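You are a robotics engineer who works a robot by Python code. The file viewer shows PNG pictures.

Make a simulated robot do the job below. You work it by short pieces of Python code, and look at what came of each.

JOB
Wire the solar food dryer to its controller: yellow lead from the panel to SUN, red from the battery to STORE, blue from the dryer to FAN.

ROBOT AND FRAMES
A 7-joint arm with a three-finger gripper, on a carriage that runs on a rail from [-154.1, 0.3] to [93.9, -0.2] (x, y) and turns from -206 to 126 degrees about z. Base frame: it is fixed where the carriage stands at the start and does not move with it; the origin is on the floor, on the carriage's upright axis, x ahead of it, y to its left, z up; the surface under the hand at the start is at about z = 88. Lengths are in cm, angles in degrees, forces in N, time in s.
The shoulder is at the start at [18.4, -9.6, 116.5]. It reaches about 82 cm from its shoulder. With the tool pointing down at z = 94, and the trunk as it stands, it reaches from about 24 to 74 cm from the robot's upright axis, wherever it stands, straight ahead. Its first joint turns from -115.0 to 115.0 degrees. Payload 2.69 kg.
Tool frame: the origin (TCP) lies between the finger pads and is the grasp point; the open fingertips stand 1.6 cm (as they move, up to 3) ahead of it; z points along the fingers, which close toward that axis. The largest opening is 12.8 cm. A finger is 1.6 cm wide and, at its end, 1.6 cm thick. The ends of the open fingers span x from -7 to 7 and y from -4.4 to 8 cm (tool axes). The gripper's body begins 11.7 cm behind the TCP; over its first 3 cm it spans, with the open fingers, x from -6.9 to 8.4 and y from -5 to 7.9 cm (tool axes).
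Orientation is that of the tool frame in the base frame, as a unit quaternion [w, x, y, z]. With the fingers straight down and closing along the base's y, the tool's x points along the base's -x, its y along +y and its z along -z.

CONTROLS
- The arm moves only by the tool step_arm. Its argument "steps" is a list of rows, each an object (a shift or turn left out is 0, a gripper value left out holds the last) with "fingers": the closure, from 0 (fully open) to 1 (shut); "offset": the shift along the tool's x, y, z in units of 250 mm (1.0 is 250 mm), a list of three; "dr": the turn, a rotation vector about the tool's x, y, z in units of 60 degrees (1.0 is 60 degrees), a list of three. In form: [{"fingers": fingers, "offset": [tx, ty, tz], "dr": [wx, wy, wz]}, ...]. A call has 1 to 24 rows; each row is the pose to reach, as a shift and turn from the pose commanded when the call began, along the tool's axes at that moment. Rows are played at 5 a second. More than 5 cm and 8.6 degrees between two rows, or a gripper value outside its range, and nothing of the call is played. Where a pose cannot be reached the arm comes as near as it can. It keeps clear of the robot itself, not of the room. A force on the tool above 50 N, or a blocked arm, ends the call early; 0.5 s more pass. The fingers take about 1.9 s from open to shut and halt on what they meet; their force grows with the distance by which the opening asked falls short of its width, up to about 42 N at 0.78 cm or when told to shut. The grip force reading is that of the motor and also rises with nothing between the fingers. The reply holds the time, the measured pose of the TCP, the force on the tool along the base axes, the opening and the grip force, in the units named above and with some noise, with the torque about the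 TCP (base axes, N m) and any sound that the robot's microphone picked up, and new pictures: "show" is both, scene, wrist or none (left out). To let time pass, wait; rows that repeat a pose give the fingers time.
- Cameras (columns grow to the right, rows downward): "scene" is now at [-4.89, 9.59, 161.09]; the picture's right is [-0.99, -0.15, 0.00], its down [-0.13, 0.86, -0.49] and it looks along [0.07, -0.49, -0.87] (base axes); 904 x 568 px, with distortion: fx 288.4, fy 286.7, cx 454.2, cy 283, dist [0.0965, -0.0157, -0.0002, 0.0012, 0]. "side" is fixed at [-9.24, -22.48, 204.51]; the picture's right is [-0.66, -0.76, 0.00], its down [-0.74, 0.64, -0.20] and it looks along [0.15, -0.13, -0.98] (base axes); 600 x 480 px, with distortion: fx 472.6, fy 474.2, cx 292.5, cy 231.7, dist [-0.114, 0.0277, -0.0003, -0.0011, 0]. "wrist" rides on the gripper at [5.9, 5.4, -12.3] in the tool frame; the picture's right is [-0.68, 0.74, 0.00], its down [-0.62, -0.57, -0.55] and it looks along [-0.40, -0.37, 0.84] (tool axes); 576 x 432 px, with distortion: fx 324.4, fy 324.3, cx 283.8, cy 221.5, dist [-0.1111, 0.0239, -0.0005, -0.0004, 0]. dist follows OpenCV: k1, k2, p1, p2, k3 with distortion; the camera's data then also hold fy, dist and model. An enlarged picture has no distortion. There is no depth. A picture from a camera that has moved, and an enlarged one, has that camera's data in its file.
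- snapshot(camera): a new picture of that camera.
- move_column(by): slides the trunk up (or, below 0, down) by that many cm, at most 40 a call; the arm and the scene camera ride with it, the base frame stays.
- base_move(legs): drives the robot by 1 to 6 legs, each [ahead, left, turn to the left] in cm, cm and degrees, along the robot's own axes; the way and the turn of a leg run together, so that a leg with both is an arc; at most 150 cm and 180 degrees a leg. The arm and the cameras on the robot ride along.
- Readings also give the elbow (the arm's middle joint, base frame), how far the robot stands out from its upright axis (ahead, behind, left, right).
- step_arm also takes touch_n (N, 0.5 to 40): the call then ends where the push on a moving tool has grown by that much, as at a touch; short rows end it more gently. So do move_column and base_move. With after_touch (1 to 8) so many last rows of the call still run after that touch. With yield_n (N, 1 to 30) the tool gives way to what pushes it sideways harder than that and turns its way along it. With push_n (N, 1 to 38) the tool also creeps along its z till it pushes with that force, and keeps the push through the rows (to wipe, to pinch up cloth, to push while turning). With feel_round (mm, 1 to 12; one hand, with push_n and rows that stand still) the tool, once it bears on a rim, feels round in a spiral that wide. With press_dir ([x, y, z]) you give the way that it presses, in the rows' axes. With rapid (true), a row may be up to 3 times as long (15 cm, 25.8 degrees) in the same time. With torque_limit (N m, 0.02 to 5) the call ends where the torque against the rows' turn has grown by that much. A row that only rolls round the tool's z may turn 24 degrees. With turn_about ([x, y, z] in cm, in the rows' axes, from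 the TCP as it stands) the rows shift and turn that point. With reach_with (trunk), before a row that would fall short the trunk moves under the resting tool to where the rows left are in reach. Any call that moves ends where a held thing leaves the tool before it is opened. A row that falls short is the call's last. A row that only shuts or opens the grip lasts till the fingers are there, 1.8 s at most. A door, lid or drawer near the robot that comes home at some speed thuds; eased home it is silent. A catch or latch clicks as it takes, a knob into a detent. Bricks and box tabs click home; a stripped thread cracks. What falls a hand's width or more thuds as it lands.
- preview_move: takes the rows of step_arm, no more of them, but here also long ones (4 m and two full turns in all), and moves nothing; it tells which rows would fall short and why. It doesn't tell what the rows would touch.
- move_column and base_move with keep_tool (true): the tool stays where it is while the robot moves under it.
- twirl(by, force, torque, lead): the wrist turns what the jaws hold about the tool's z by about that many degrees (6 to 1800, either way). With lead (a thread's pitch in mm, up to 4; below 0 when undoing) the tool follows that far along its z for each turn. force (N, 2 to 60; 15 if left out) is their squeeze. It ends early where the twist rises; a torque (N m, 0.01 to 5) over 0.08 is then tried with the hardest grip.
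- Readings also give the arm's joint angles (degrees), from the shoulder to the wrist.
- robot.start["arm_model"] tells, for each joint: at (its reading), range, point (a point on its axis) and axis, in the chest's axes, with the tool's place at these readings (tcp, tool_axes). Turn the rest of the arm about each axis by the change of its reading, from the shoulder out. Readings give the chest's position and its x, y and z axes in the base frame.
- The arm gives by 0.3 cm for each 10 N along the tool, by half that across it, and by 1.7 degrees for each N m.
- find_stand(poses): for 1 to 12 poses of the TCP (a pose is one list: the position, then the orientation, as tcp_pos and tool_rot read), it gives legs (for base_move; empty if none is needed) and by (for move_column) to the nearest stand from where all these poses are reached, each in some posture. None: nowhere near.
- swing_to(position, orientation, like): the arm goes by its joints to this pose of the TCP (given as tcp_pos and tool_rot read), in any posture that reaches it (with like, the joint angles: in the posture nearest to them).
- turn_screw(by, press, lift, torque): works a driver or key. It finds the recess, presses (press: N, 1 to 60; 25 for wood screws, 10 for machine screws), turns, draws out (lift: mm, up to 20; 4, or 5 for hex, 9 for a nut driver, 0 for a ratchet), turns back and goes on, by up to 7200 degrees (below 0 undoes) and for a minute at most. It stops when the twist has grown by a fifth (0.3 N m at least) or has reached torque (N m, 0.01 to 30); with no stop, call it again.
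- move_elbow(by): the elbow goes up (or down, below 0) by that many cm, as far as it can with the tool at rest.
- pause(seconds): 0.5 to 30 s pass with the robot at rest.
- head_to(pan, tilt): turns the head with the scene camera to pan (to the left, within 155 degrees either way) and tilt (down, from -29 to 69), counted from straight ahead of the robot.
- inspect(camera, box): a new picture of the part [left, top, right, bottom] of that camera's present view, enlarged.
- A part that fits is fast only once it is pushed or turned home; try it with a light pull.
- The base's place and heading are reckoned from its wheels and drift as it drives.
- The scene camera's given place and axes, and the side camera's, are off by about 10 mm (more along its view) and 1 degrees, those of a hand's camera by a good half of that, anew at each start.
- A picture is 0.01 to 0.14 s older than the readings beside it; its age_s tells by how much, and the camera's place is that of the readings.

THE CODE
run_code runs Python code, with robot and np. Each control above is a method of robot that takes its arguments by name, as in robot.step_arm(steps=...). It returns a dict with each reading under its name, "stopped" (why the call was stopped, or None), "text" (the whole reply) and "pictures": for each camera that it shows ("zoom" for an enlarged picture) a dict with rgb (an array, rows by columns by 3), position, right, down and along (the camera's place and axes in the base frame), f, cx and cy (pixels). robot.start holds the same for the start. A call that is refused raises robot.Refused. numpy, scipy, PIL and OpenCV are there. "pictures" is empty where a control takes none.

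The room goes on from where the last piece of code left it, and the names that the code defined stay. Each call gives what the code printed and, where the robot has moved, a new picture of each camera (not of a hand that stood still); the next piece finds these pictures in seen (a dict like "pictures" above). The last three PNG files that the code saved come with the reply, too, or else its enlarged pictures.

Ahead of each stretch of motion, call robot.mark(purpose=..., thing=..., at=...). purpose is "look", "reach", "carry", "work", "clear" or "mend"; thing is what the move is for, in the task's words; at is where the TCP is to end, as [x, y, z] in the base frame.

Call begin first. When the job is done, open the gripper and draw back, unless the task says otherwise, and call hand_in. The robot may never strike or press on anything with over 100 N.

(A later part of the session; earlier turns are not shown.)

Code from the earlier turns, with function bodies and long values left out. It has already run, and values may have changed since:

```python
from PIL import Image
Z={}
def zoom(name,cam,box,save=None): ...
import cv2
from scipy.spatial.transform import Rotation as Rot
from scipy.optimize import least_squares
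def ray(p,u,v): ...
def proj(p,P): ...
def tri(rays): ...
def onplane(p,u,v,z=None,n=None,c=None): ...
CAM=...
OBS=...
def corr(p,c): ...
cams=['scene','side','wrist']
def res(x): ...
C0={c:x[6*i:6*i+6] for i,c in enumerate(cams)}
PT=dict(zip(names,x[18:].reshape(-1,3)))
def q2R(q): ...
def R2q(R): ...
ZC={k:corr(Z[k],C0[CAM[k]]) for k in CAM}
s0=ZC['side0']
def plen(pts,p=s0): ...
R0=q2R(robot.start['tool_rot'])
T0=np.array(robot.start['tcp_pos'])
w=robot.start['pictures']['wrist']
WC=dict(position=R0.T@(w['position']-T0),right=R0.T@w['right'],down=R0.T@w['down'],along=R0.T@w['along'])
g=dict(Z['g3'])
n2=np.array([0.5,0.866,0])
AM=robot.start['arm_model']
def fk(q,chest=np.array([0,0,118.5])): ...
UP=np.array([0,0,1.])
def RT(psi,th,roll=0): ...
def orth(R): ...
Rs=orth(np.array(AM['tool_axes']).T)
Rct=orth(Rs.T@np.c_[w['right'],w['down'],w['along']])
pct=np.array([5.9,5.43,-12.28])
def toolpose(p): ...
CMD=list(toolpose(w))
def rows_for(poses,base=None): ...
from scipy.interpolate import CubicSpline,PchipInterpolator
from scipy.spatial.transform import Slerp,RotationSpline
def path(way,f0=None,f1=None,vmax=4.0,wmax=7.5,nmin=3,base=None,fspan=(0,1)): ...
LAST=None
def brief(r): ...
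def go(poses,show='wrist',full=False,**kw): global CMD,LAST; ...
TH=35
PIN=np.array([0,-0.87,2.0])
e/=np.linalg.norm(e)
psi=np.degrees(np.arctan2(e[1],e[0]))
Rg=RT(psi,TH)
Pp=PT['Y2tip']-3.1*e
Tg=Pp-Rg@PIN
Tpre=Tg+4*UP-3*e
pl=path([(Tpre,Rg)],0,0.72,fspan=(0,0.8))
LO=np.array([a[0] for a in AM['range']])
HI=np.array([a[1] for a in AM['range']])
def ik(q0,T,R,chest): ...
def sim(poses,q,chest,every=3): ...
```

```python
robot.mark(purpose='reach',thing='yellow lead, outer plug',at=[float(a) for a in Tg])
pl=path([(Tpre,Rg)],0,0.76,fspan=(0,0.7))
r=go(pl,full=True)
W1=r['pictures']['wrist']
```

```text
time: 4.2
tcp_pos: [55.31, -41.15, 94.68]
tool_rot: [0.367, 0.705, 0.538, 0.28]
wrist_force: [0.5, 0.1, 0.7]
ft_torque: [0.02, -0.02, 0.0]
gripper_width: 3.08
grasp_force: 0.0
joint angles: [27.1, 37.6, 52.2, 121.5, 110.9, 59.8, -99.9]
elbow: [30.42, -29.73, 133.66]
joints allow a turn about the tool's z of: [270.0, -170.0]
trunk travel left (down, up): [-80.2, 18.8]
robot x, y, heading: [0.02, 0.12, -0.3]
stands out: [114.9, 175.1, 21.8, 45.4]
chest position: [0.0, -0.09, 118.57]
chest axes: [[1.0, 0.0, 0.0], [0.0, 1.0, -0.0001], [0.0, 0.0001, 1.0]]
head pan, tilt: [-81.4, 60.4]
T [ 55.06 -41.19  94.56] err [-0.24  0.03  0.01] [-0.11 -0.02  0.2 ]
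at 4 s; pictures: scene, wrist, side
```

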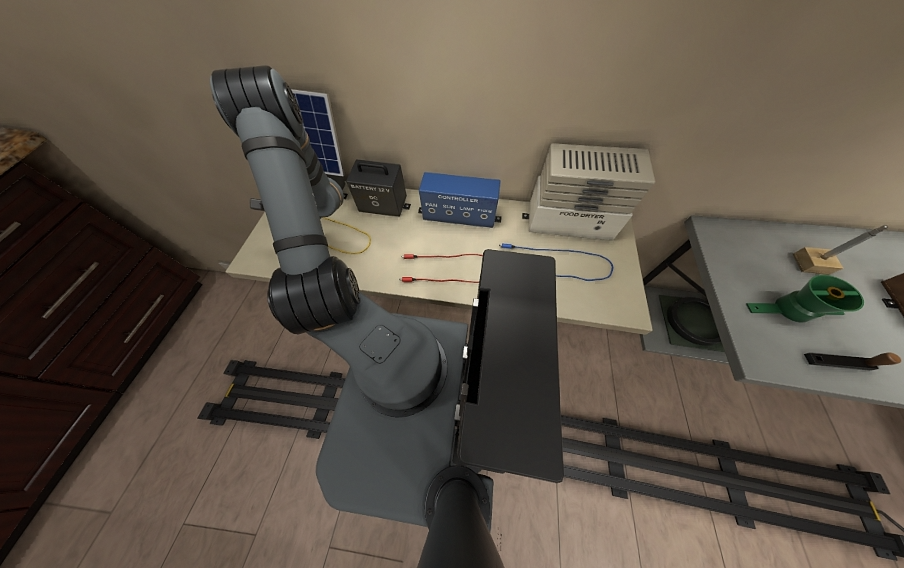

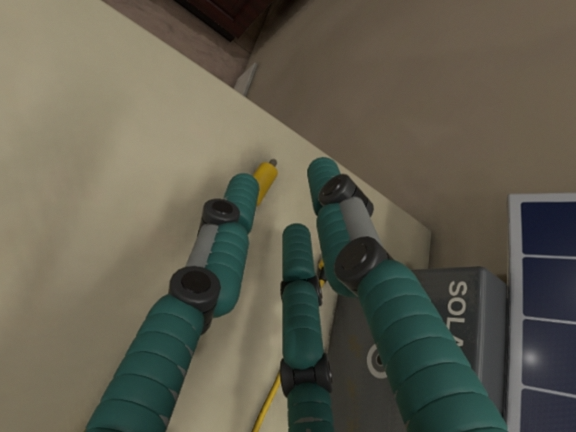

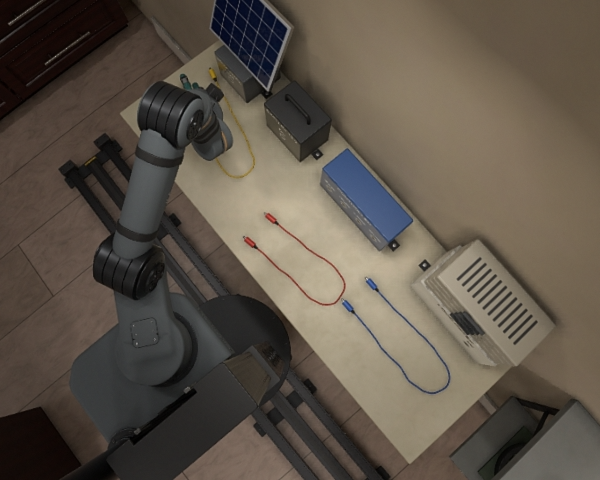

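```python
Z['w1']=W1
zoom('w1z','wrist',[200,140,360,260])
zoom('s1z','side',[160,55,240,125])
zoom('w1b','wrist',[320,240,520,420])
for k in ['w1z','w1b']: print(toolpose(Z[k])[0])
```

```text
w1z (435, 576, 3) 1152.5 301.6 295.2 3.55 times; it has an f, cx and cy of its own
s1z (479, 600, 3) 3087.1 915.4 1177.9 6.53 times; it has an f, cx and cy of its own
w1b (435, 576, 3) 702.3 -34.0 -40.2 2.16 times; it has an f, cx and cy of its own
[ 55.06 -41.19  94.56]
[ 55.06 -41.19  94.56]
at 4 s; pictures: w1z.png, s1z.png, w1b.png
```

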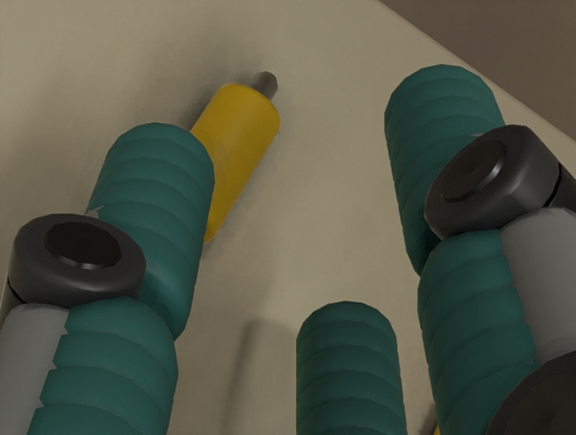

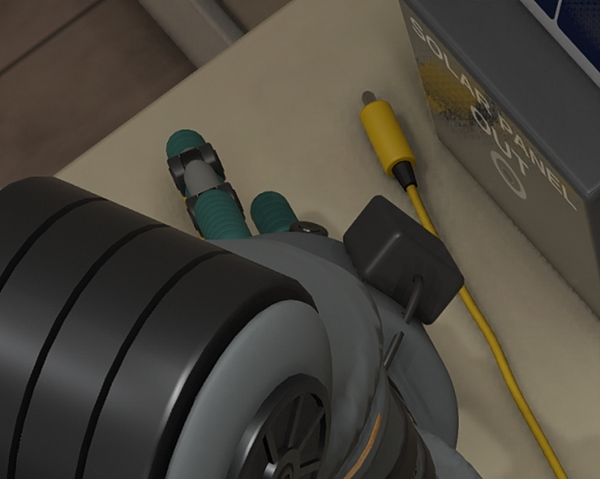

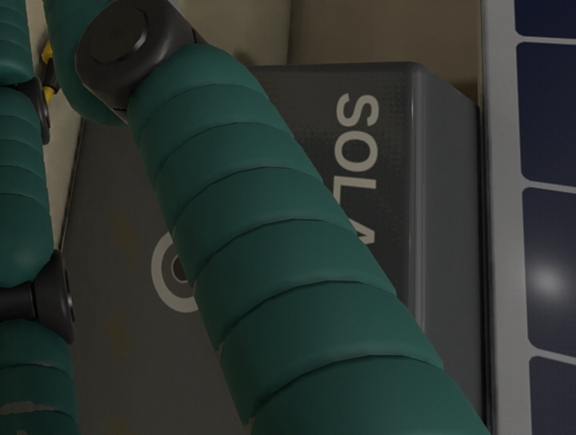

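```python
def gmask(im):
    a=im.astype(float); return ((a[...,1]-a[...,0])/(a.sum(2)+20)>0.07)
def tip_edge(p,c,rad,adir,span=95):
    im=cv2.GaussianBlur(p['rgb'].astype(np.float32),(0,0),0.8); g=(im[...,1]-im[...,0])/(im.sum(2)+20)
    from scipy.ndimage import map_coordinates as mc
    out=[]
    for a in np.radians(np.arange(adir-span,adir+span+1,8)):
        t=np.arange(rad*0.6,rad*1.45,0.25); u=c[0]+t*np.cos(a);v=c[1]+t*np.sin(a)
        s=mc(g,[v,u],order=1); th=(np.median(s[:10])+np.median(s[-10:]))/2
        if np.median(s[:10])-np.median(s[-10:])<0.06: continue
        i=np.argmax(s<th); out.append((u[i],v[i]))
    return np.array(out)
FT=[('w1z',(158,178),56,-70,-30,2.34,1),('w1z',(347,351),51,-90,210,2.34,1),('w1z',(441,121),57,-105,90,2.34,1),
    ('f1',(170,185),88,-150,90,7.2,0),('f2',(335,180),82,-45,-30,7.2,0),('f3',(248,112),60,-95,210,7.2,0)]
EDG=[tip_edge(Z[k],c,rad,ad,80) for k,c,rad,ad,az,rr,st in FT]
def camtool(p,c=np.zeros(6)):
    q=dict(p);R=Rot.from_rotvec(c[3:6]).as_matrix()@Rct
    q.update(position=pct+c[:3],right=R[:,0],down=R[:,1],along=R[:,2]);return q
def resf(x,pr=False):
    r=[]
    for (k,c,rad,ad,az,rr,st),E in zip(FT,EDG):
        cam=camtool(Z[k],x[:6]); rr=rr+x[9+st]; Cn=np.array([rr*np.cos(np.radians(az)),rr*np.sin(np.radians(az)),x[6+st]])
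        d=[np.linalg.norm(np.cross(Cn-o,dd))-x[8] for o,dd in [ray(cam,u,v) for u,v in E]]
        if pr: print(k,az,np.array(d))
        r+=list(np.array(d)/0.03)
    return np.r_[r,x[:3]/0.4,x[3:6]/np.radians(0.4),(x[8]-0.8)/0.03,x[9:11]/0.05,(x[6]-0.8)/0.1]
s=least_squares(resf,np.r_[np.zeros(6),0.8,2.0,0.8,0,0]);print(s.x[:3],np.degrees(s.x[3:6]),s.x[6:]);resf(s.x,True)
CW=s.x[:6].copy()
print('Y2 tip predicted',proj(Z['w1z'],PT['Y2tip']),'OUT',proj(Z['w1b'],PT['OUT']))
print('start corr in tool',Rs.T@C0['wrist'][:3],np.degrees(Rs.T@C0['wrist'][3:]))
```

```text
[ 0.31  0.05 -0.06] [ 0.11  0.15 -0.24] [ 0.8   2.21  0.8  -0.02  0.01]
w1z -30 [-0.01 -0.01 -0.   -0.    0.    0.01  0.    0.01  0.    0.01  0.01  0.01  0.02  0.01  0.01  0.01  0.    0.01  0.    0.   -0.01]
w1z 210 [-0.01 -0.01 -0.    0.    0.    0.   -0.01 -0.   -0.01 -0.01 -0.01 -0.01  0.   -0.    0.01  0.01  0.01  0.01 -0.   -0.01 -0.02]
w1z 90 [-0.02 -0.01 -0.01 -0.01 -0.   -0.01 -0.    0.   -0.01 -0.   -0.   -0.    0.01 -0.    0.   -0.   -0.01  0.01 -0.01 -0.01 -0.01]
f1 90 [ 0.    0.01  0.01  0.    0.01  0.02  0.01  0.01 -0.   -0.01  0.   -0.01 -0.01  0.   -0.   -0.    0.01 -0.    0.01  0.01 -0.01]
f2 -30 [-0.    0.   -0.    0.01  0.    0.   -0.   -0.01 -0.   -0.01 -0.01 -0.01 -0.01  0.   -0.    0.   -0.   -0.   -0.   -0.02 -0.03]
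f3 210 [-0.01  0.01  0.03  0.03  0.03  0.02  0.01 -0.01 -0.02 -0.02 -0.02 -0.02 -0.02 -0.01  0.    0.03  0.03  0.03  0.02  0.01 -0.  ]
Y2 tip predicted [282.18  45.57] OUT [187.96 242.9 ]
start corr in tool [ 0.13 -0.18 -0.11] [ 0.14 -0.18 -0.03]
at 4 s; pictures: none, as the robot has not moved
```

```python
def wcam(p,c=None):
    c=CW if c is None else c
    T,R=toolpose(p);q=dict(p);Q=R@Rot.from_rotvec(c[3:6]).as_matrix()@Rct
    q.update(position=T+R@(pct+c[:3]),right=Q[:,0],down=Q[:,1],along=Q[:,2]);return q
for k in ['w1','w1z','w1b']: CAM[k]='wrist'
CAM['s1z']='side'
OBS['Y2tip'].append(('w1z',270.5,74)); OBS['OUT'].append(('w1b',187,267)); OBS['p_tfl'].append(('w1b',416,64))
OBS['pan_bl']=[('wp',444,365),('w1',509.5,194)]
OBS['Y1tip'].append(('s1z',367,92));OBS['Y1end'].append(('s1z',411,187))
names=list(OBS)
P0=np.array([PT.get(n,np.array([63,-55.2,99.4])) for n in names])
def camk(k,C): return wcam(Z[k],C['wrist']) if CAM[k]=='wrist' else corr(Z[k],C[CAM[k]])
xf=s.x.copy()
def res(x):
    C={c:x[6*i:6*i+6] for i,c in enumerate(cams)}; P=x[18:].reshape(-1,3); r=[]
    cc={k:camk(k,C) for k in CAM}
    for n,Pn in zip(names,P):
        for k,u,v in OBS[n]:
            s=1.0 if ('tip' in n or 'end' in n or n.isupper() or 'scr' in n) else 2.0
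            if k.startswith('w1'): s*=2
            r+=list((proj(cc[k],Pn)-[u,v])/s)
    for c in cams[:2]: r+=list(C[c][:3]/0.7)+list(C[c][3:]/np.radians(0.7))
    r+=list((C['wrist'][:3]-CW[:3])/0.03)+list((C['wrist'][3:]-CW[3:])/np.radians(0.1))
    D=dict(zip(names,P))
    for grp in [['FAN','SUN','LAMP','STORE'],['scr_cR','scr_dL','scr_bR','scr_pR','scr_cL'],['c_tfl','c_tfr','c_tbl','c_tbr'],['Y1tip','Y2tip','R1tip','R2tip','B1tip','Y1end','Y2end','R1end','R2end','B1end']]:
        z=np.array([D[g][2] for g in grp]); r+=list((z-z.mean())/0.05)
    return np.array(r)
sol=least_squares(res,np.r_[C0['scene'],C0['side'],CW,P0.ravel()],loss='soft_l1')
x=sol.x; C1={c:x[6*i:6*i+6] for i,c in enumerate(cams)}
for c in cams: print(c,C1[c][:3],np.degrees(C1[c][3:]))
PT=dict(zip(names,x[18:].reshape(-1,3)))
for n in names: print(n,PT[n],[float(np.round(np.linalg.norm(proj(camk(k,C1),PT[n])-[u,v]),1)) for k,u,v in OBS[n]])
```

```text
scene [-0.12  1.19 -0.68] [0.1  0.05 0.13]
side [ 0.42 -0.16 -0.04] [-0.09 -0.23  0.82]
wrist [ 0.33  0.05 -0.06] [ 0.11  0.23 -0.16]
FAN [ 11.59 -51.43  93.25] [0.2, 0.3]
SUN [  6.19 -51.43  93.25] [0.2, 0.4]
LAMP [  0.78 -51.43  93.25] [0.3, 0.5]
STORE [ -4.59 -51.43  93.25] [0.3, 0.2, 0.2]
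DC [ 29.53 -51.44  93.18] [0.2, 0.7, 0.5]
OUT [ 50.48 -51.38  93.2 ] [0.4, 1.0, 0.4, 0.3, 1.9]
IN [-37.61 -51.43  93.35] [0.1, 0.2]
scr_cR [ -9.24 -55.43  88.88] [0.6, 0.3, 0.5]
scr_dL [-17.86 -57.91  88.87] [0.1, 0.1]
scr_bR [ 21.24 -56.34  88.87] [0.5, 0.6, 0.7, 0.5]
scr_pR [ 43.22 -57.27  88.85] [0.2, 1.4, 1.4, 0.9]
scr_cL [ 16.22 -55.28  88.89] [0.8, 1.5]
c_tfl [ 14.78 -51.52 100.73] [0.6, 0.8]
c_tfr [ -7.88 -51.61 100.73] [1.5, 2.7]
c_tbl [ 14.82 -59.11 100.71] [1.1, 1.7]
c_tbr [ -7.87 -59.15 100.72] [0.2, 0.3]
c_bfr [ -7.99 -51.77  88.17] [0.6, 1.1]
b_tfl [ 36.27 -51.56 100.48] [0.1, 0.1]
b_tfr [ 22.73 -51.68 100.57] [1.8, 0.8, 0.8]
b_bfr [ 22.62 -51.63  88.32] [0.1, 0.7, 0.8]
p_bfr [ 44.74 -51.63  88.27] [0.5, 0.6, 0.2]
p_tfr [ 44.77 -51.65  98.97] [4.0, 1.8, 0.2]
p_tfl [ 56.29 -51.57  98.9 ] [0.5, 1.5, 1.1]
Y1tip [ 59.47 -50.35  88.9 ] [0.3, 0.3, 0.0]
Y1end [ 54.93 -49.06  88.9 ] [0.3, 0.3, 0.5]
Y2tip [ 61.57 -42.63  88.91] [0.7, 0.7, 1.3]
Y2end [ 57.02 -41.38  88.91] [0.5, 0.4]
R1tip [ 18.25 -35.85  88.91] [0.4, 0.3]
R1end [ 13.53 -36.63  88.89] [0.3, 0.3]
R2tip [ 16.89 -27.95  88.9 ] [0.1, 0.1]
R2end [ 12.2  -28.73  88.91] [0.3, 0.3]
B1tip [-10.4  -44.51  88.9 ] [0.3, 0.7, 0.5, 0.3]
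B1end [-15.2  -44.66  88.9 ] [0.2, 0.1]
d_bfl [-19.2  -51.68  88.32] [0.3, 0.5]
tbl [ 65.33 -23.6   87.8 ] [0.8, 0.3, 0.5]
tbr [-50.6  -23.53  87.88] [0.0, 0.0]
pan_bl [ 62.36 -54.63  99.41] [0.1, 0.4]
at 4 s; pictures: none, as the robot has not moved
```

```python
CW=C1['wrist'].copy()
from scipy.ndimage import map_coordinates as mc
from scipy.spatial import ConvexHull
RB,LB,LT,LR=0.70,2.85,0.88,1.0
def cscore(im,col):
    a=cv2.GaussianBlur(im.astype(np.float32),(0,0),0.7);R,G,B=a[...,0],a[...,1],a[...,2];S=a.sum(2)+20
    return {'y':(np.minimum(R,G*1.3)-B)/S-0.2,'r':(R-np.maximum(G,B))/S-0.17,'b':(B-R)/S-0.1}[col]
def body_edge(p,col,seed):
    sc=cscore(p['rgb'],col);m=(sc>0).astype(np.uint8)
    k=max(3,int(p['f']/150)|1);m2=cv2.morphologyEx(m,cv2.MORPH_OPEN,np.ones((k,k),np.uint8))
    n,lab=cv2.connectedComponents(m2);ys,xs=np.nonzero(m2);i=np.argmin((xs-seed[0])**2+(ys-seed[1])**2)
    m3=(lab==lab[ys[i],xs[i]]).astype(np.uint8);m3=cv2.dilate(m3,np.ones((3,3),np.uint8))&m
    c=max(cv2.findContours(m3,cv2.RETR_EXTERNAL,cv2.CHAIN_APPROX_NONE)[0],key=len)[:,0].astype(float)
    a=p['rgb'].astype(float);gm=((a[...,1]-a[...,0])/(a.sum(2)+20)>0.05)&(a[...,1]>a[...,2]*0.95)
    bad=cv2.dilate((gm|(a.sum(2)<110)&(m==0)).astype(np.uint8),np.ones((7,7),np.uint8))
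    return c[bad[c[:,1].astype(int),c[:,0].astype(int)]==0][::2]
def circ(Cn,e,r,n=40):
    a=np.cross(e,[0.3,0.2,1]);a/=np.linalg.norm(a);b=np.cross(e,a);t=np.linspace(0,2*np.pi,n,endpoint=False)
    return Cn+r*(np.outer(np.cos(t),a)+np.outer(np.sin(t),b))
def projN(p,P):
    q=P-p['position'];z=q@p['along'];return np.c_[p['f']*(q@p['right'])/z+p['cx'],p['f']*(q@p['down'])/z+p['cy']]
def bodypts(S,e,rb=None,lb=None):
    rb=rb or RB;lb=lb or LB;c=0.08
    return np.r_[circ(S,e,rb-c),circ(S-c*e,e,rb),circ(S-(lb-c)*e,e,rb),circ(S-lb*e,e,rb-c)]
def hull_d(uv,E):
    h=ConvexHull(uv).equations;return (E@h[:,:2].T+h[:,2]).max(1)+0.5
def dirv(psi,el): psi,el=np.radians([psi,el]);return np.array([np.cos(psi)*np.cos(el),np.sin(psi)*np.cos(el),np.sin(el)])
def draw(p,S,e,fn,E=None,extra=[],sc=2):
    im=cv2.resize(p['rgb'],None,fx=sc,fy=sc,interpolation=cv2.INTER_CUBIC)
    def poly(P,c):
        uv=projN(p,P);h=ConvexHull(uv);cv2.polylines(im,[np.round(((uv[h.vertices]+0.5)*sc-0.5)*8).astype(np.int32)],True,c,1,cv2.LINE_AA,3)
    poly(bodypts(S,e),(255,0,255))
    poly(np.concatenate([circ(S,e,0.3)]+[circ(S+e*(LT-0.3+0.3*np.sin(a)),e,max(0.3*np.cos(a),.01)) for a in np.linspace(0,np.pi/2,6)]),(0,255,255))
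    poly(np.r_[circ(S-LB*e,e,0.42),circ(S-(LB+LR)*e,e,0.27)],(0,255,255))
    for P in extra: poly(P,(255,255,0))
    if E is not None:
        for u,v in E: cv2.circle(im,(int((u+.5)*sc),int((v+.5)*sc)),1,(255,255,255),-1)
    Image.fromarray(im).save(fn)
p=wcam(Z['w1z']);E=body_edge(p,'y',(240,140))
e0=PT['Y2tip']-PT['Y2end'];e0/=np.linalg.norm(e0);S0=PT['Y2tip']-LT*e0
f=lambda x:np.r_[hull_d(projN(p,bodypts(x[:3],dirv(x[3],0))),E),(x[2]-88.9)/0.1]
s=least_squares(f,np.r_[S0,-15.4],loss='soft_l1');print(S0,s.x,np.std(s.fun))
draw(p,s.x[:3],dirv(s.x[3],0),'o.png',E);SY2=s.x.copy()
```

```text
[ 60.72 -42.4   88.91] [ 60.73 -42.45  88.76 -14.92] 0.3541170143832981
at 4 s; pictures: o.png
```

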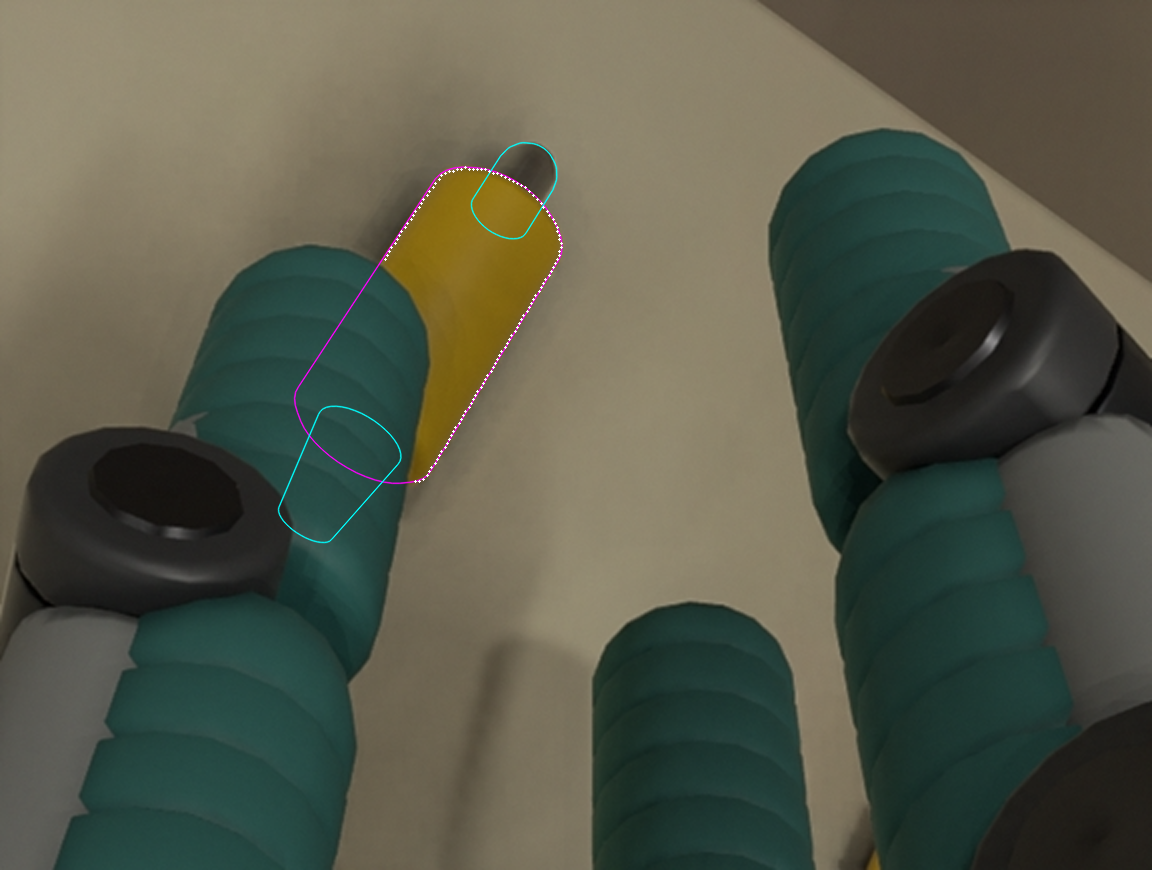

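```python
CMD=list(toolpose(W1))
TH=25;PIN=np.array([0,-0.84,2.22]);BACK=2.2
S,psi=SY2[:3],-15.1;e=dirv(psi,0)
Rg=RT(psi,TH);Pp=S-BACK*e;Pp[2]=88.15+0.8;Tg=Pp-Rg@PIN
pl=path([(Tg+0.75*UP,Rg)],None,0.79,vmax=2.0,wmax=4)
r=go(pl)
p=wcam(zoom('w2z','wrist',[200,140,360,260]));E=body_edge(p,'y',(300,200))
f=lambda x:np.r_[hull_d(projN(p,bodypts(x[:3],dirv(x[3],0))),E),(x[2]-88.8)/0.1]
s=least_squares(f,np.r_[S,psi],loss='soft_l1');print(s.x,np.std(s.fun))
draw(p,s.x[:3],dirv(s.x[3],0),'o.png',E)
T,R=toolpose(Z['w2z']);print('pinch pt in tool',R.T@(s.x[:3]-BACK*dirv(s.x[3],0)-T))
```

```text
{'stopped': None, 'time': 5.7, 'tcp_pos': [57.14, -41.53, 91.56], 'wrist_force': [-0.7, -0.7, 0.4], 'ft_torque': [-0.02, -0.02, -0.04], 'gripper_width': 2.7, 'grasp_force': 0.1, 'joint angles': [25.2, 40.9, 66.7, 114.6, 107.6, 78.0, -113.1], 'elbow': [31.84, -32.12, 126.74]}
T [ 57.17 -41.51  91.5 ] err [ 0.16 -0.06  0.1 ] [-0.09 -0.21 -0.24]
w2z (435, 576, 3) 1152.5 301.6 295.2 3.55 times; it has an f, cx and cy of its own
[ 60.84 -42.44  88.79 -14.53] 0.7044803122882293
pinch pt in tool [ 0.05 -1.79  2.57]
at 6 s; pictures: scene, wrist, side, w2z.png, o.png
```

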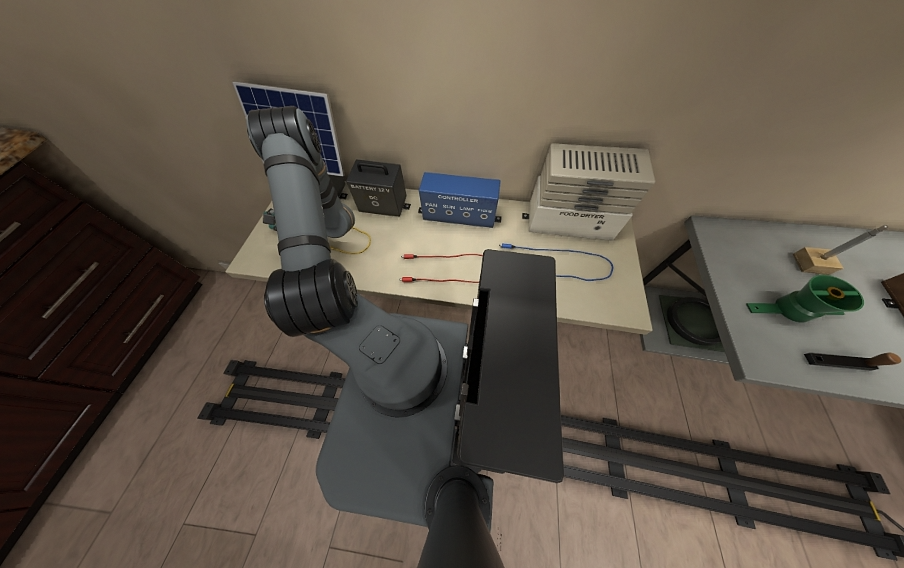

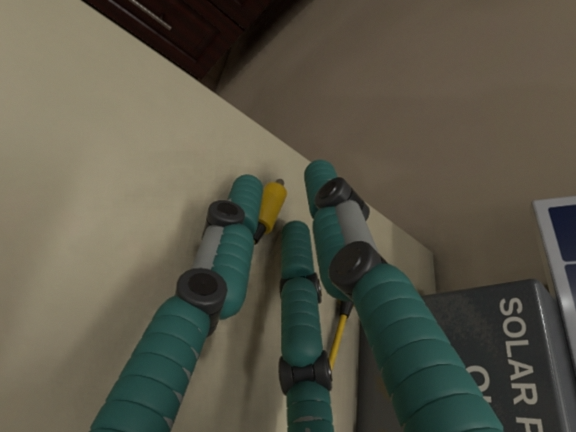

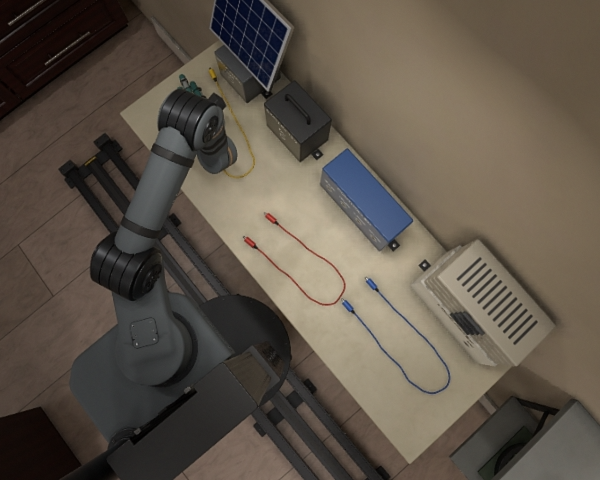

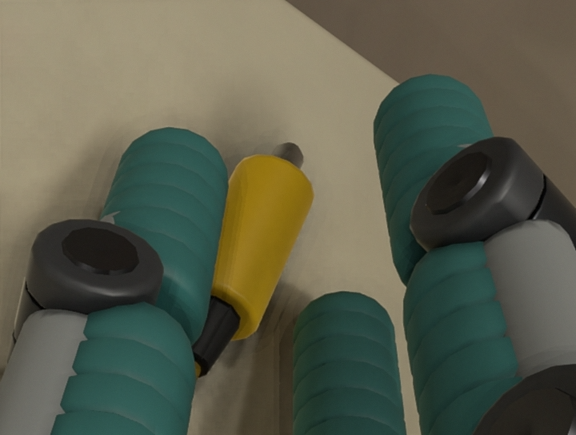

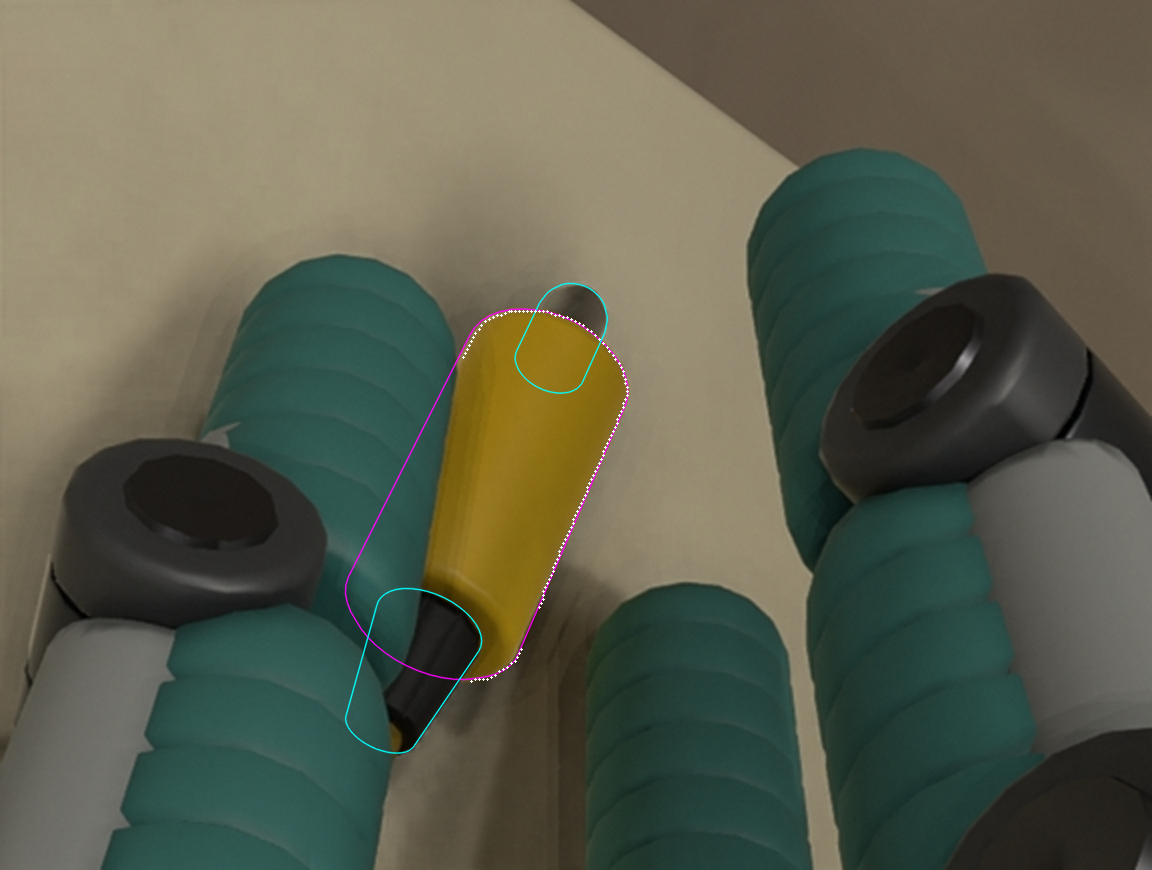

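```python
T0_,R0_=CMD[0].copy(),CMD[1].copy()
d=R0_[:,0]*0.05-0.08*e
pl=[(T0_+d*min(1,(i+1)/3)-UP*z,R0_,None) for i,z in enumerate([0.3,0.5,0.62,0.74,0.86,0.98,1.1])]
r=go(pl,touch_n=3,full=True); print(T0_)
def fit_tool(col,x0,box=[200,140,360,260],name='h',prior=None,seed=None):
    p=camtool(zoom(name,'wrist',box,'tmp'),CW)
    S=np.array(x0[:3]);ev=lambda x:np.array([np.sin(np.radians(x[3])),np.cos(np.radians(x[3]))*np.sin(np.radians(x[4])),np.cos(np.radians(x[3]))*np.cos(np.radians(x[4]))])
    sd=projN(p,(S-0.8*ev(x0))[None])[0] if seed is None else seed
    E=body_edge(p,col,sd)
    f=lambda x:np.r_[hull_d(projN(p,bodypts(x[:3],ev(x))),E),prior(x,ev(x)) if prior else []]
    s=least_squares(f,np.array(x0,float),loss='soft_l1');x=s.x
    draw(p,x[:3],ev(x),'tmp.png',E);import shutil;shutil.copy('tmp.png','o.png')
    print('shoulder',x[:3],'yaw,pitch',x[3:],'rms %.2f'%np.std(s.fun),'pinch',x[:3]-BACK*ev(x));return x,ev(x)
xh,eh=fit_tool('y',[0,0,4.2,0,25],prior=lambda x,e:[(x[4]-25)/0.3])
```

```text
time: 7.2
tcp_pos: [57.15, -41.6, 90.8]
tool_rot: [0.427, 0.671, 0.51, 0.328]
wrist_force: [0.1, -0.9, -0.8]
ft_torque: [0.0, 0.03, 0.01]
gripper_width: 2.7
grasp_force: 0.1
joint angles: [25.2, 41.0, 67.9, 113.8, 107.5, 78.2, -113.5]
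elbow: [31.48, -32.29, 126.01]
joints allow a turn about the tool's z of: [290.0, -150.0]
trunk travel left (down, up): [-80.2, 18.8]
robot x, y, heading: [0.02, 0.12, -0.3]
stands out: [114.9, 175.1, 21.9, 45.4]
chest position: [-0.01, -0.09, 118.57]
chest axes: [[1.0, 0.0, 0.0001], [0.0, 1.0, -0.0001], [-0.0001, 0.0001, 1.0]]
head pan, tilt: [-81.4, 60.4]
stopped in row 5: the force on the tool changed by as much as was asked; the commanded pose now lies on the row's line, as far along as the tool got
T [ 57.   -41.49  90.92] err [ 0.05 -0.11  0.62] [-0.1  -0.07 -0.2 ]
[ 57.01 -41.45  91.4 ]
h (435, 576, 3) 1152.5 301.6 295.2 3.55 times; it has an f, cx and cy of its own
shoulder [ 0.   -0.37  4.66] yaw,pitch [ 0.69 25.13] rms 0.65 pinch [-0.02 -1.31  2.66]
at 7 s; pictures: scene, wrist, side, tmp.png, o.png
```

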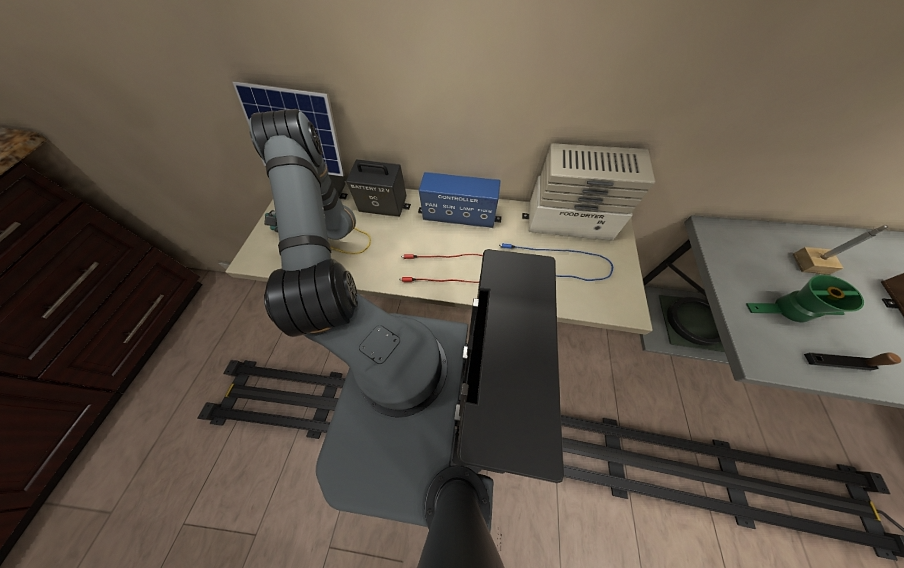

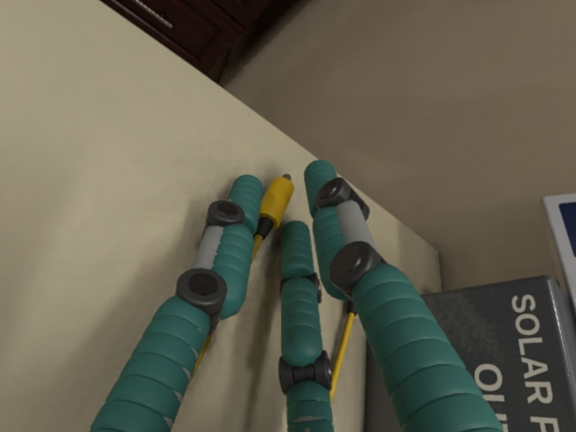

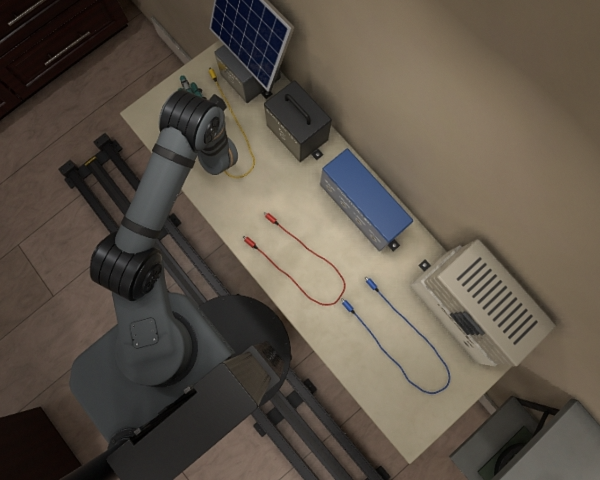

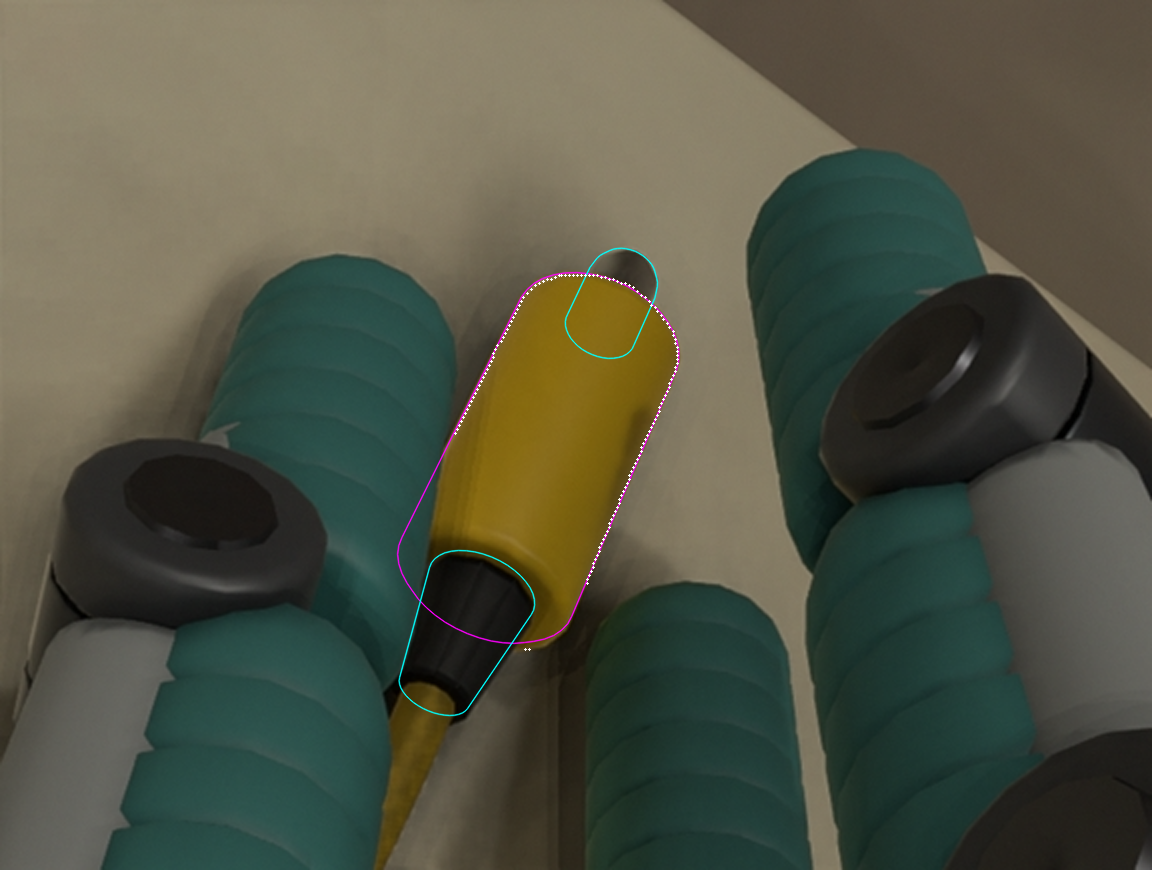

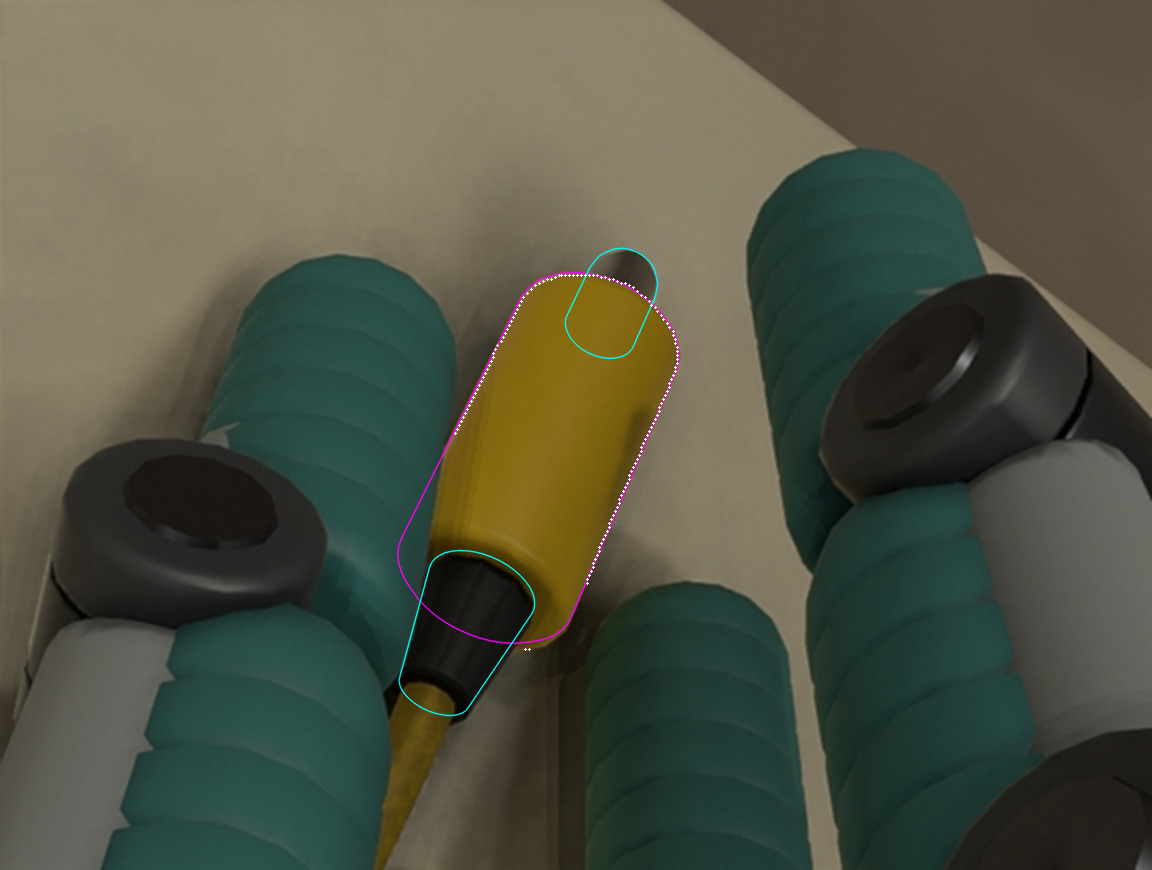

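```python
CMD=[np.array([57.0,-41.42,90.78]),R0_]
T1=CMD[0].copy()
pl=[(T1-UP*0.13,R0_,0.84),(T1-UP*0.22,R0_,0.92),(T1-UP*0.22,R0_,0.92),(T1-UP*0.22,R0_,0.92)]
r=go(pl,full=True)
def fit_tool(col,x0,box=[200,140,360,260],name='h',prior=None,seed=None):
    p=camtool(zoom(name,'wrist',box,'o'),CW)
    S=np.array(x0[:3]);ev=lambda x:np.array([np.sin(np.radians(x[3])),np.cos(np.radians(x[3]))*np.sin(np.radians(x[4])),np.cos(np.radians(x[3]))*np.cos(np.radians(x[4]))])
    sd=projN(p,(S-0.8*ev(x0))[None])[0] if seed is None else seed
    E=body_edge(p,col,sd)
    f=lambda x:np.r_[hull_d(projN(p,bodypts(x[:3],ev(x))),E),prior(x,ev(x)) if prior else []]
    s=least_squares(f,np.array(x0,float),loss='soft_l1');x=s.x
    draw(p,x[:3],ev(x),'o.png',E)
    print('shoulder',x[:3],'yaw,pitch',x[3:],'rms %.2f'%np.std(s.fun),'pinch',x[:3]-BACK*ev(x));return x,ev(x)
xh,eh=fit_tool('y',[0,0,4.2,0,25],prior=lambda x,e:[(x[4]-25)/0.3])
```

```text
time: 12.9
tcp_pos: [57.16, -41.5, 90.63]
tool_rot: [0.427, 0.671, 0.511, 0.327]
wrist_force: [0.6, 0.1, -0.5]
mean force: [0.04, -0.38, -0.16]
ft_torque: [0.02, -0.01, 0.02]
gripper_width: 1.62
grasp_force: 25.4
joint angles: [25.2, 41.0, 68.3, 113.5, 107.6, 78.3, -113.6]
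elbow: [31.43, -32.44, 125.96]
joints allow a turn about the tool's z of: [290.0, -150.0]
trunk travel left (down, up): [-80.2, 18.8]
robot x, y, heading: [0.02, 0.12, -0.3]
stands out: [114.9, 175.1, 21.9, 45.4]
chest position: [0.0, -0.1, 118.57]
chest axes: [[1.0, 0.0, 0.0], [0.0, 1.0, 0.0], [0.0, 0.0, 1.0]]
head pan, tilt: [-81.4, 60.4]
T [ 57.15 -41.53  90.65] err [ 0.15 -0.11  0.09] [-0.01 -0.14 -0.14]
h (435, 576, 3) 1152.5 301.6 295.2 3.55 times; it has an f, cx and cy of its own
shoulder [-0.04 -0.14  4.72] yaw,pitch [ 0.99 24.99] rms 0.46 pinch [-0.08 -1.07  2.73]
at 13 s; pictures: scene, wrist, side, o.png
```

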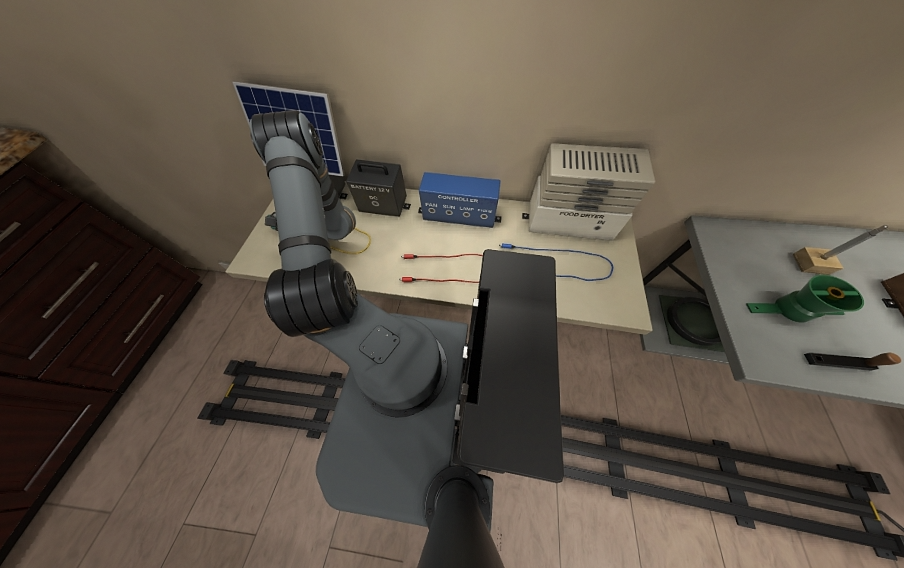

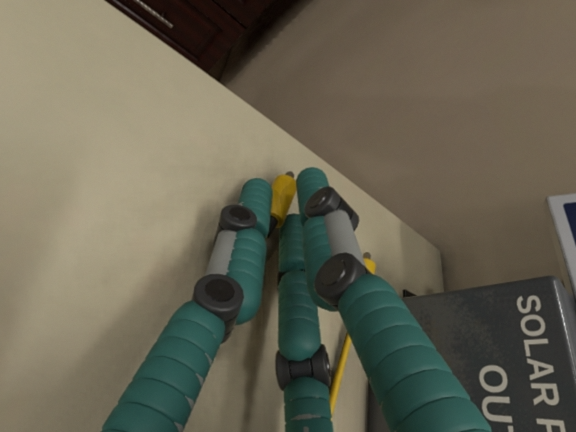

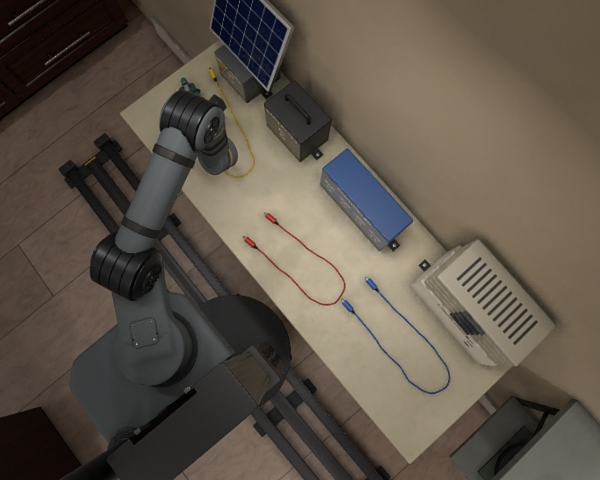

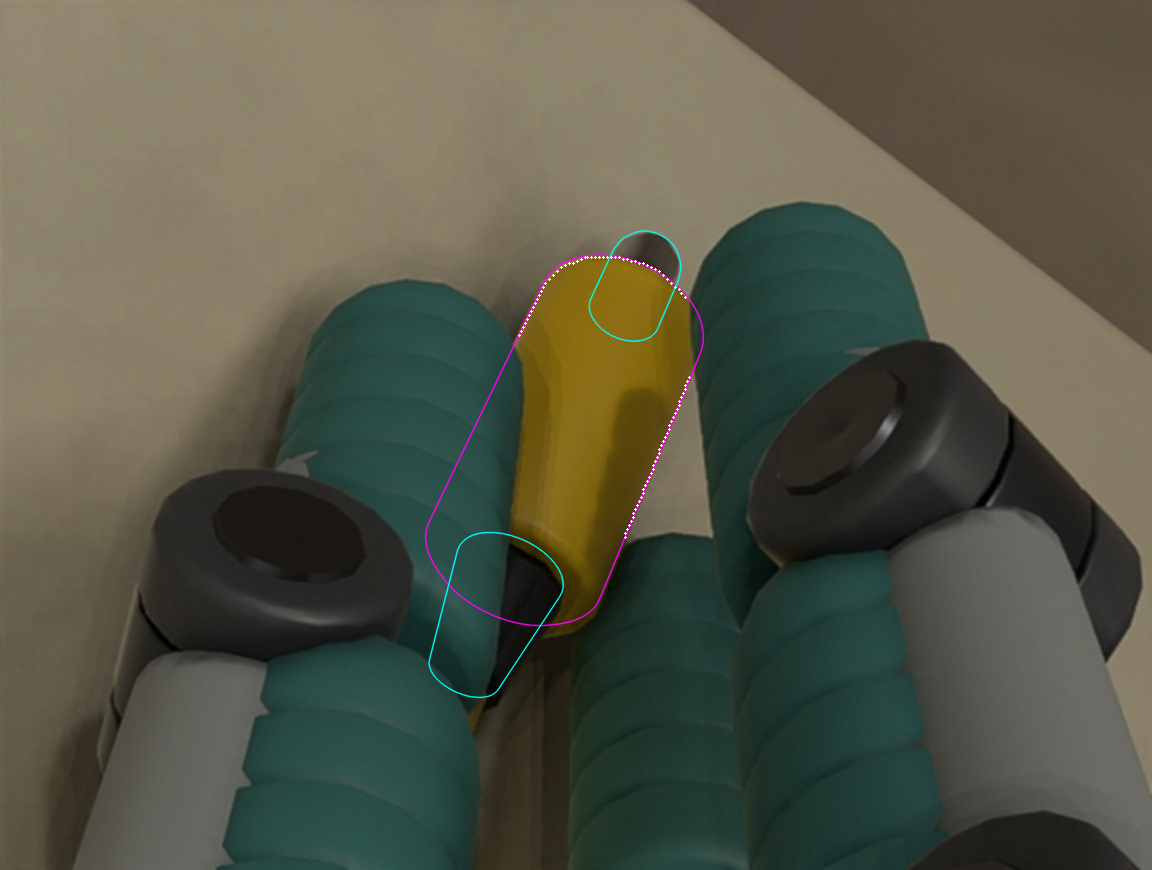

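```python
CMD[0]=np.array([57.13,-41.52,90.62])
Ra=RT(-75,TH)
way=[(CMD[0]+np.array([-0.5,0.3,4]),CMD[1]),(np.array([47,-36,110.]),Ra)]
pl=path(way);print(len(pl))
q=sim(pl,r['joint angles'],np.array([0,0,118.5]),2)
print(robot.preview_move(steps=rows_for(pl))['text'])
pl2=path([(np.array([49,-45,96.]),RT(-90,TH))],base=pl[-1][:2]);q=sim(pl2,q,np.array([0,0,118.5]))
FT2=[((205,195),56,-70,-30),((404,158),57,-105,90)]
for c,rad,ad,az in FT2:
    E=tip_edge(Z['h'],c,rad,ad,70);cam=camtool(Z['h'],CW)
    f=lambda x:[np.linalg.norm(np.cross(np.array([x[0]*np.cos(np.radians(az)),x[0]*np.sin(np.radians(az)),x[1]])-o,dd))-0.8 for o,dd in [ray(cam,u,v) for u,v in E]]
    s=least_squares(f,[1.6,2.2],loss='soft_l1',f_scale=0.02);print(az,s.x,np.std(s.fun))
```

```text
11
0 [  25.   41.   66.  115.  107.   77. -113.] err 0.0 sh [ 20.  -7. 118.] el [ 31. -32. 127.] wr [ 32. -35. 104.]
2 [  20.   45.   53.  128.  116.   78. -113.] err 0.0 sh [ 21.  -5. 118.] el [ 31. -28. 133.] wr [ 33. -31. 109.]
4 [  11.   48.   41.  140.  137.   77. -112.] err 0.0 sh [ 21.  -3. 118.] el [ 32. -22. 138.] wr [ 34. -24. 115.]
6 [   3.   48.   30.  145.  162.   70. -110.] err 0.0 sh [ 22.  -1. 118.] el [ 33. -14. 142.] wr [ 36. -18. 119.]
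8 [ -17.   73.   29.  143.  164.   70. -107.] err 40.9 sh [ 21.   4. 118.] el [ 30. -10. 142.] wr [ 34. -15. 119.]
10 [ -19.   77.   30.  147.  164.   78. -108.] err 64.8 sh [ 21.   5. 118.] el [ 30.  -9. 142.] wr [ 33. -13. 119.]
would fall short: row 8, 9, 10, 11 (row 8: joint 5 at its end (1 is at the shoulder); short by 1.5 cm and 5.0 degrees; another posture of the arm reaches the last pose; with reach_with the robot looks for a place from which the rows are in reach)
0 [ -17.   74.   33.  147.  164.   82. -109.] err 66.3 sh [ 21.   5. 118.] el [ 31. -11. 141.] wr [ 33. -14. 117.]
3 [  -4.   57.   52.  142.  164.  102. -112.] err 82.3 sh [ 22.   1. 118.] el [ 37. -19. 133.] wr [ 35. -17. 110.]
6 [  -0.   55.   64.  131.  164.  103. -111.] err 101.3 sh [ 22.   0. 118.] el [ 38. -22. 128.] wr [ 36. -20. 104.]
-30 [1.67 2.17] 0.006852438216054029
90 [1.59 2.22] 0.0038404737656870694
at 15 s; pictures: scene, wrist, side
```

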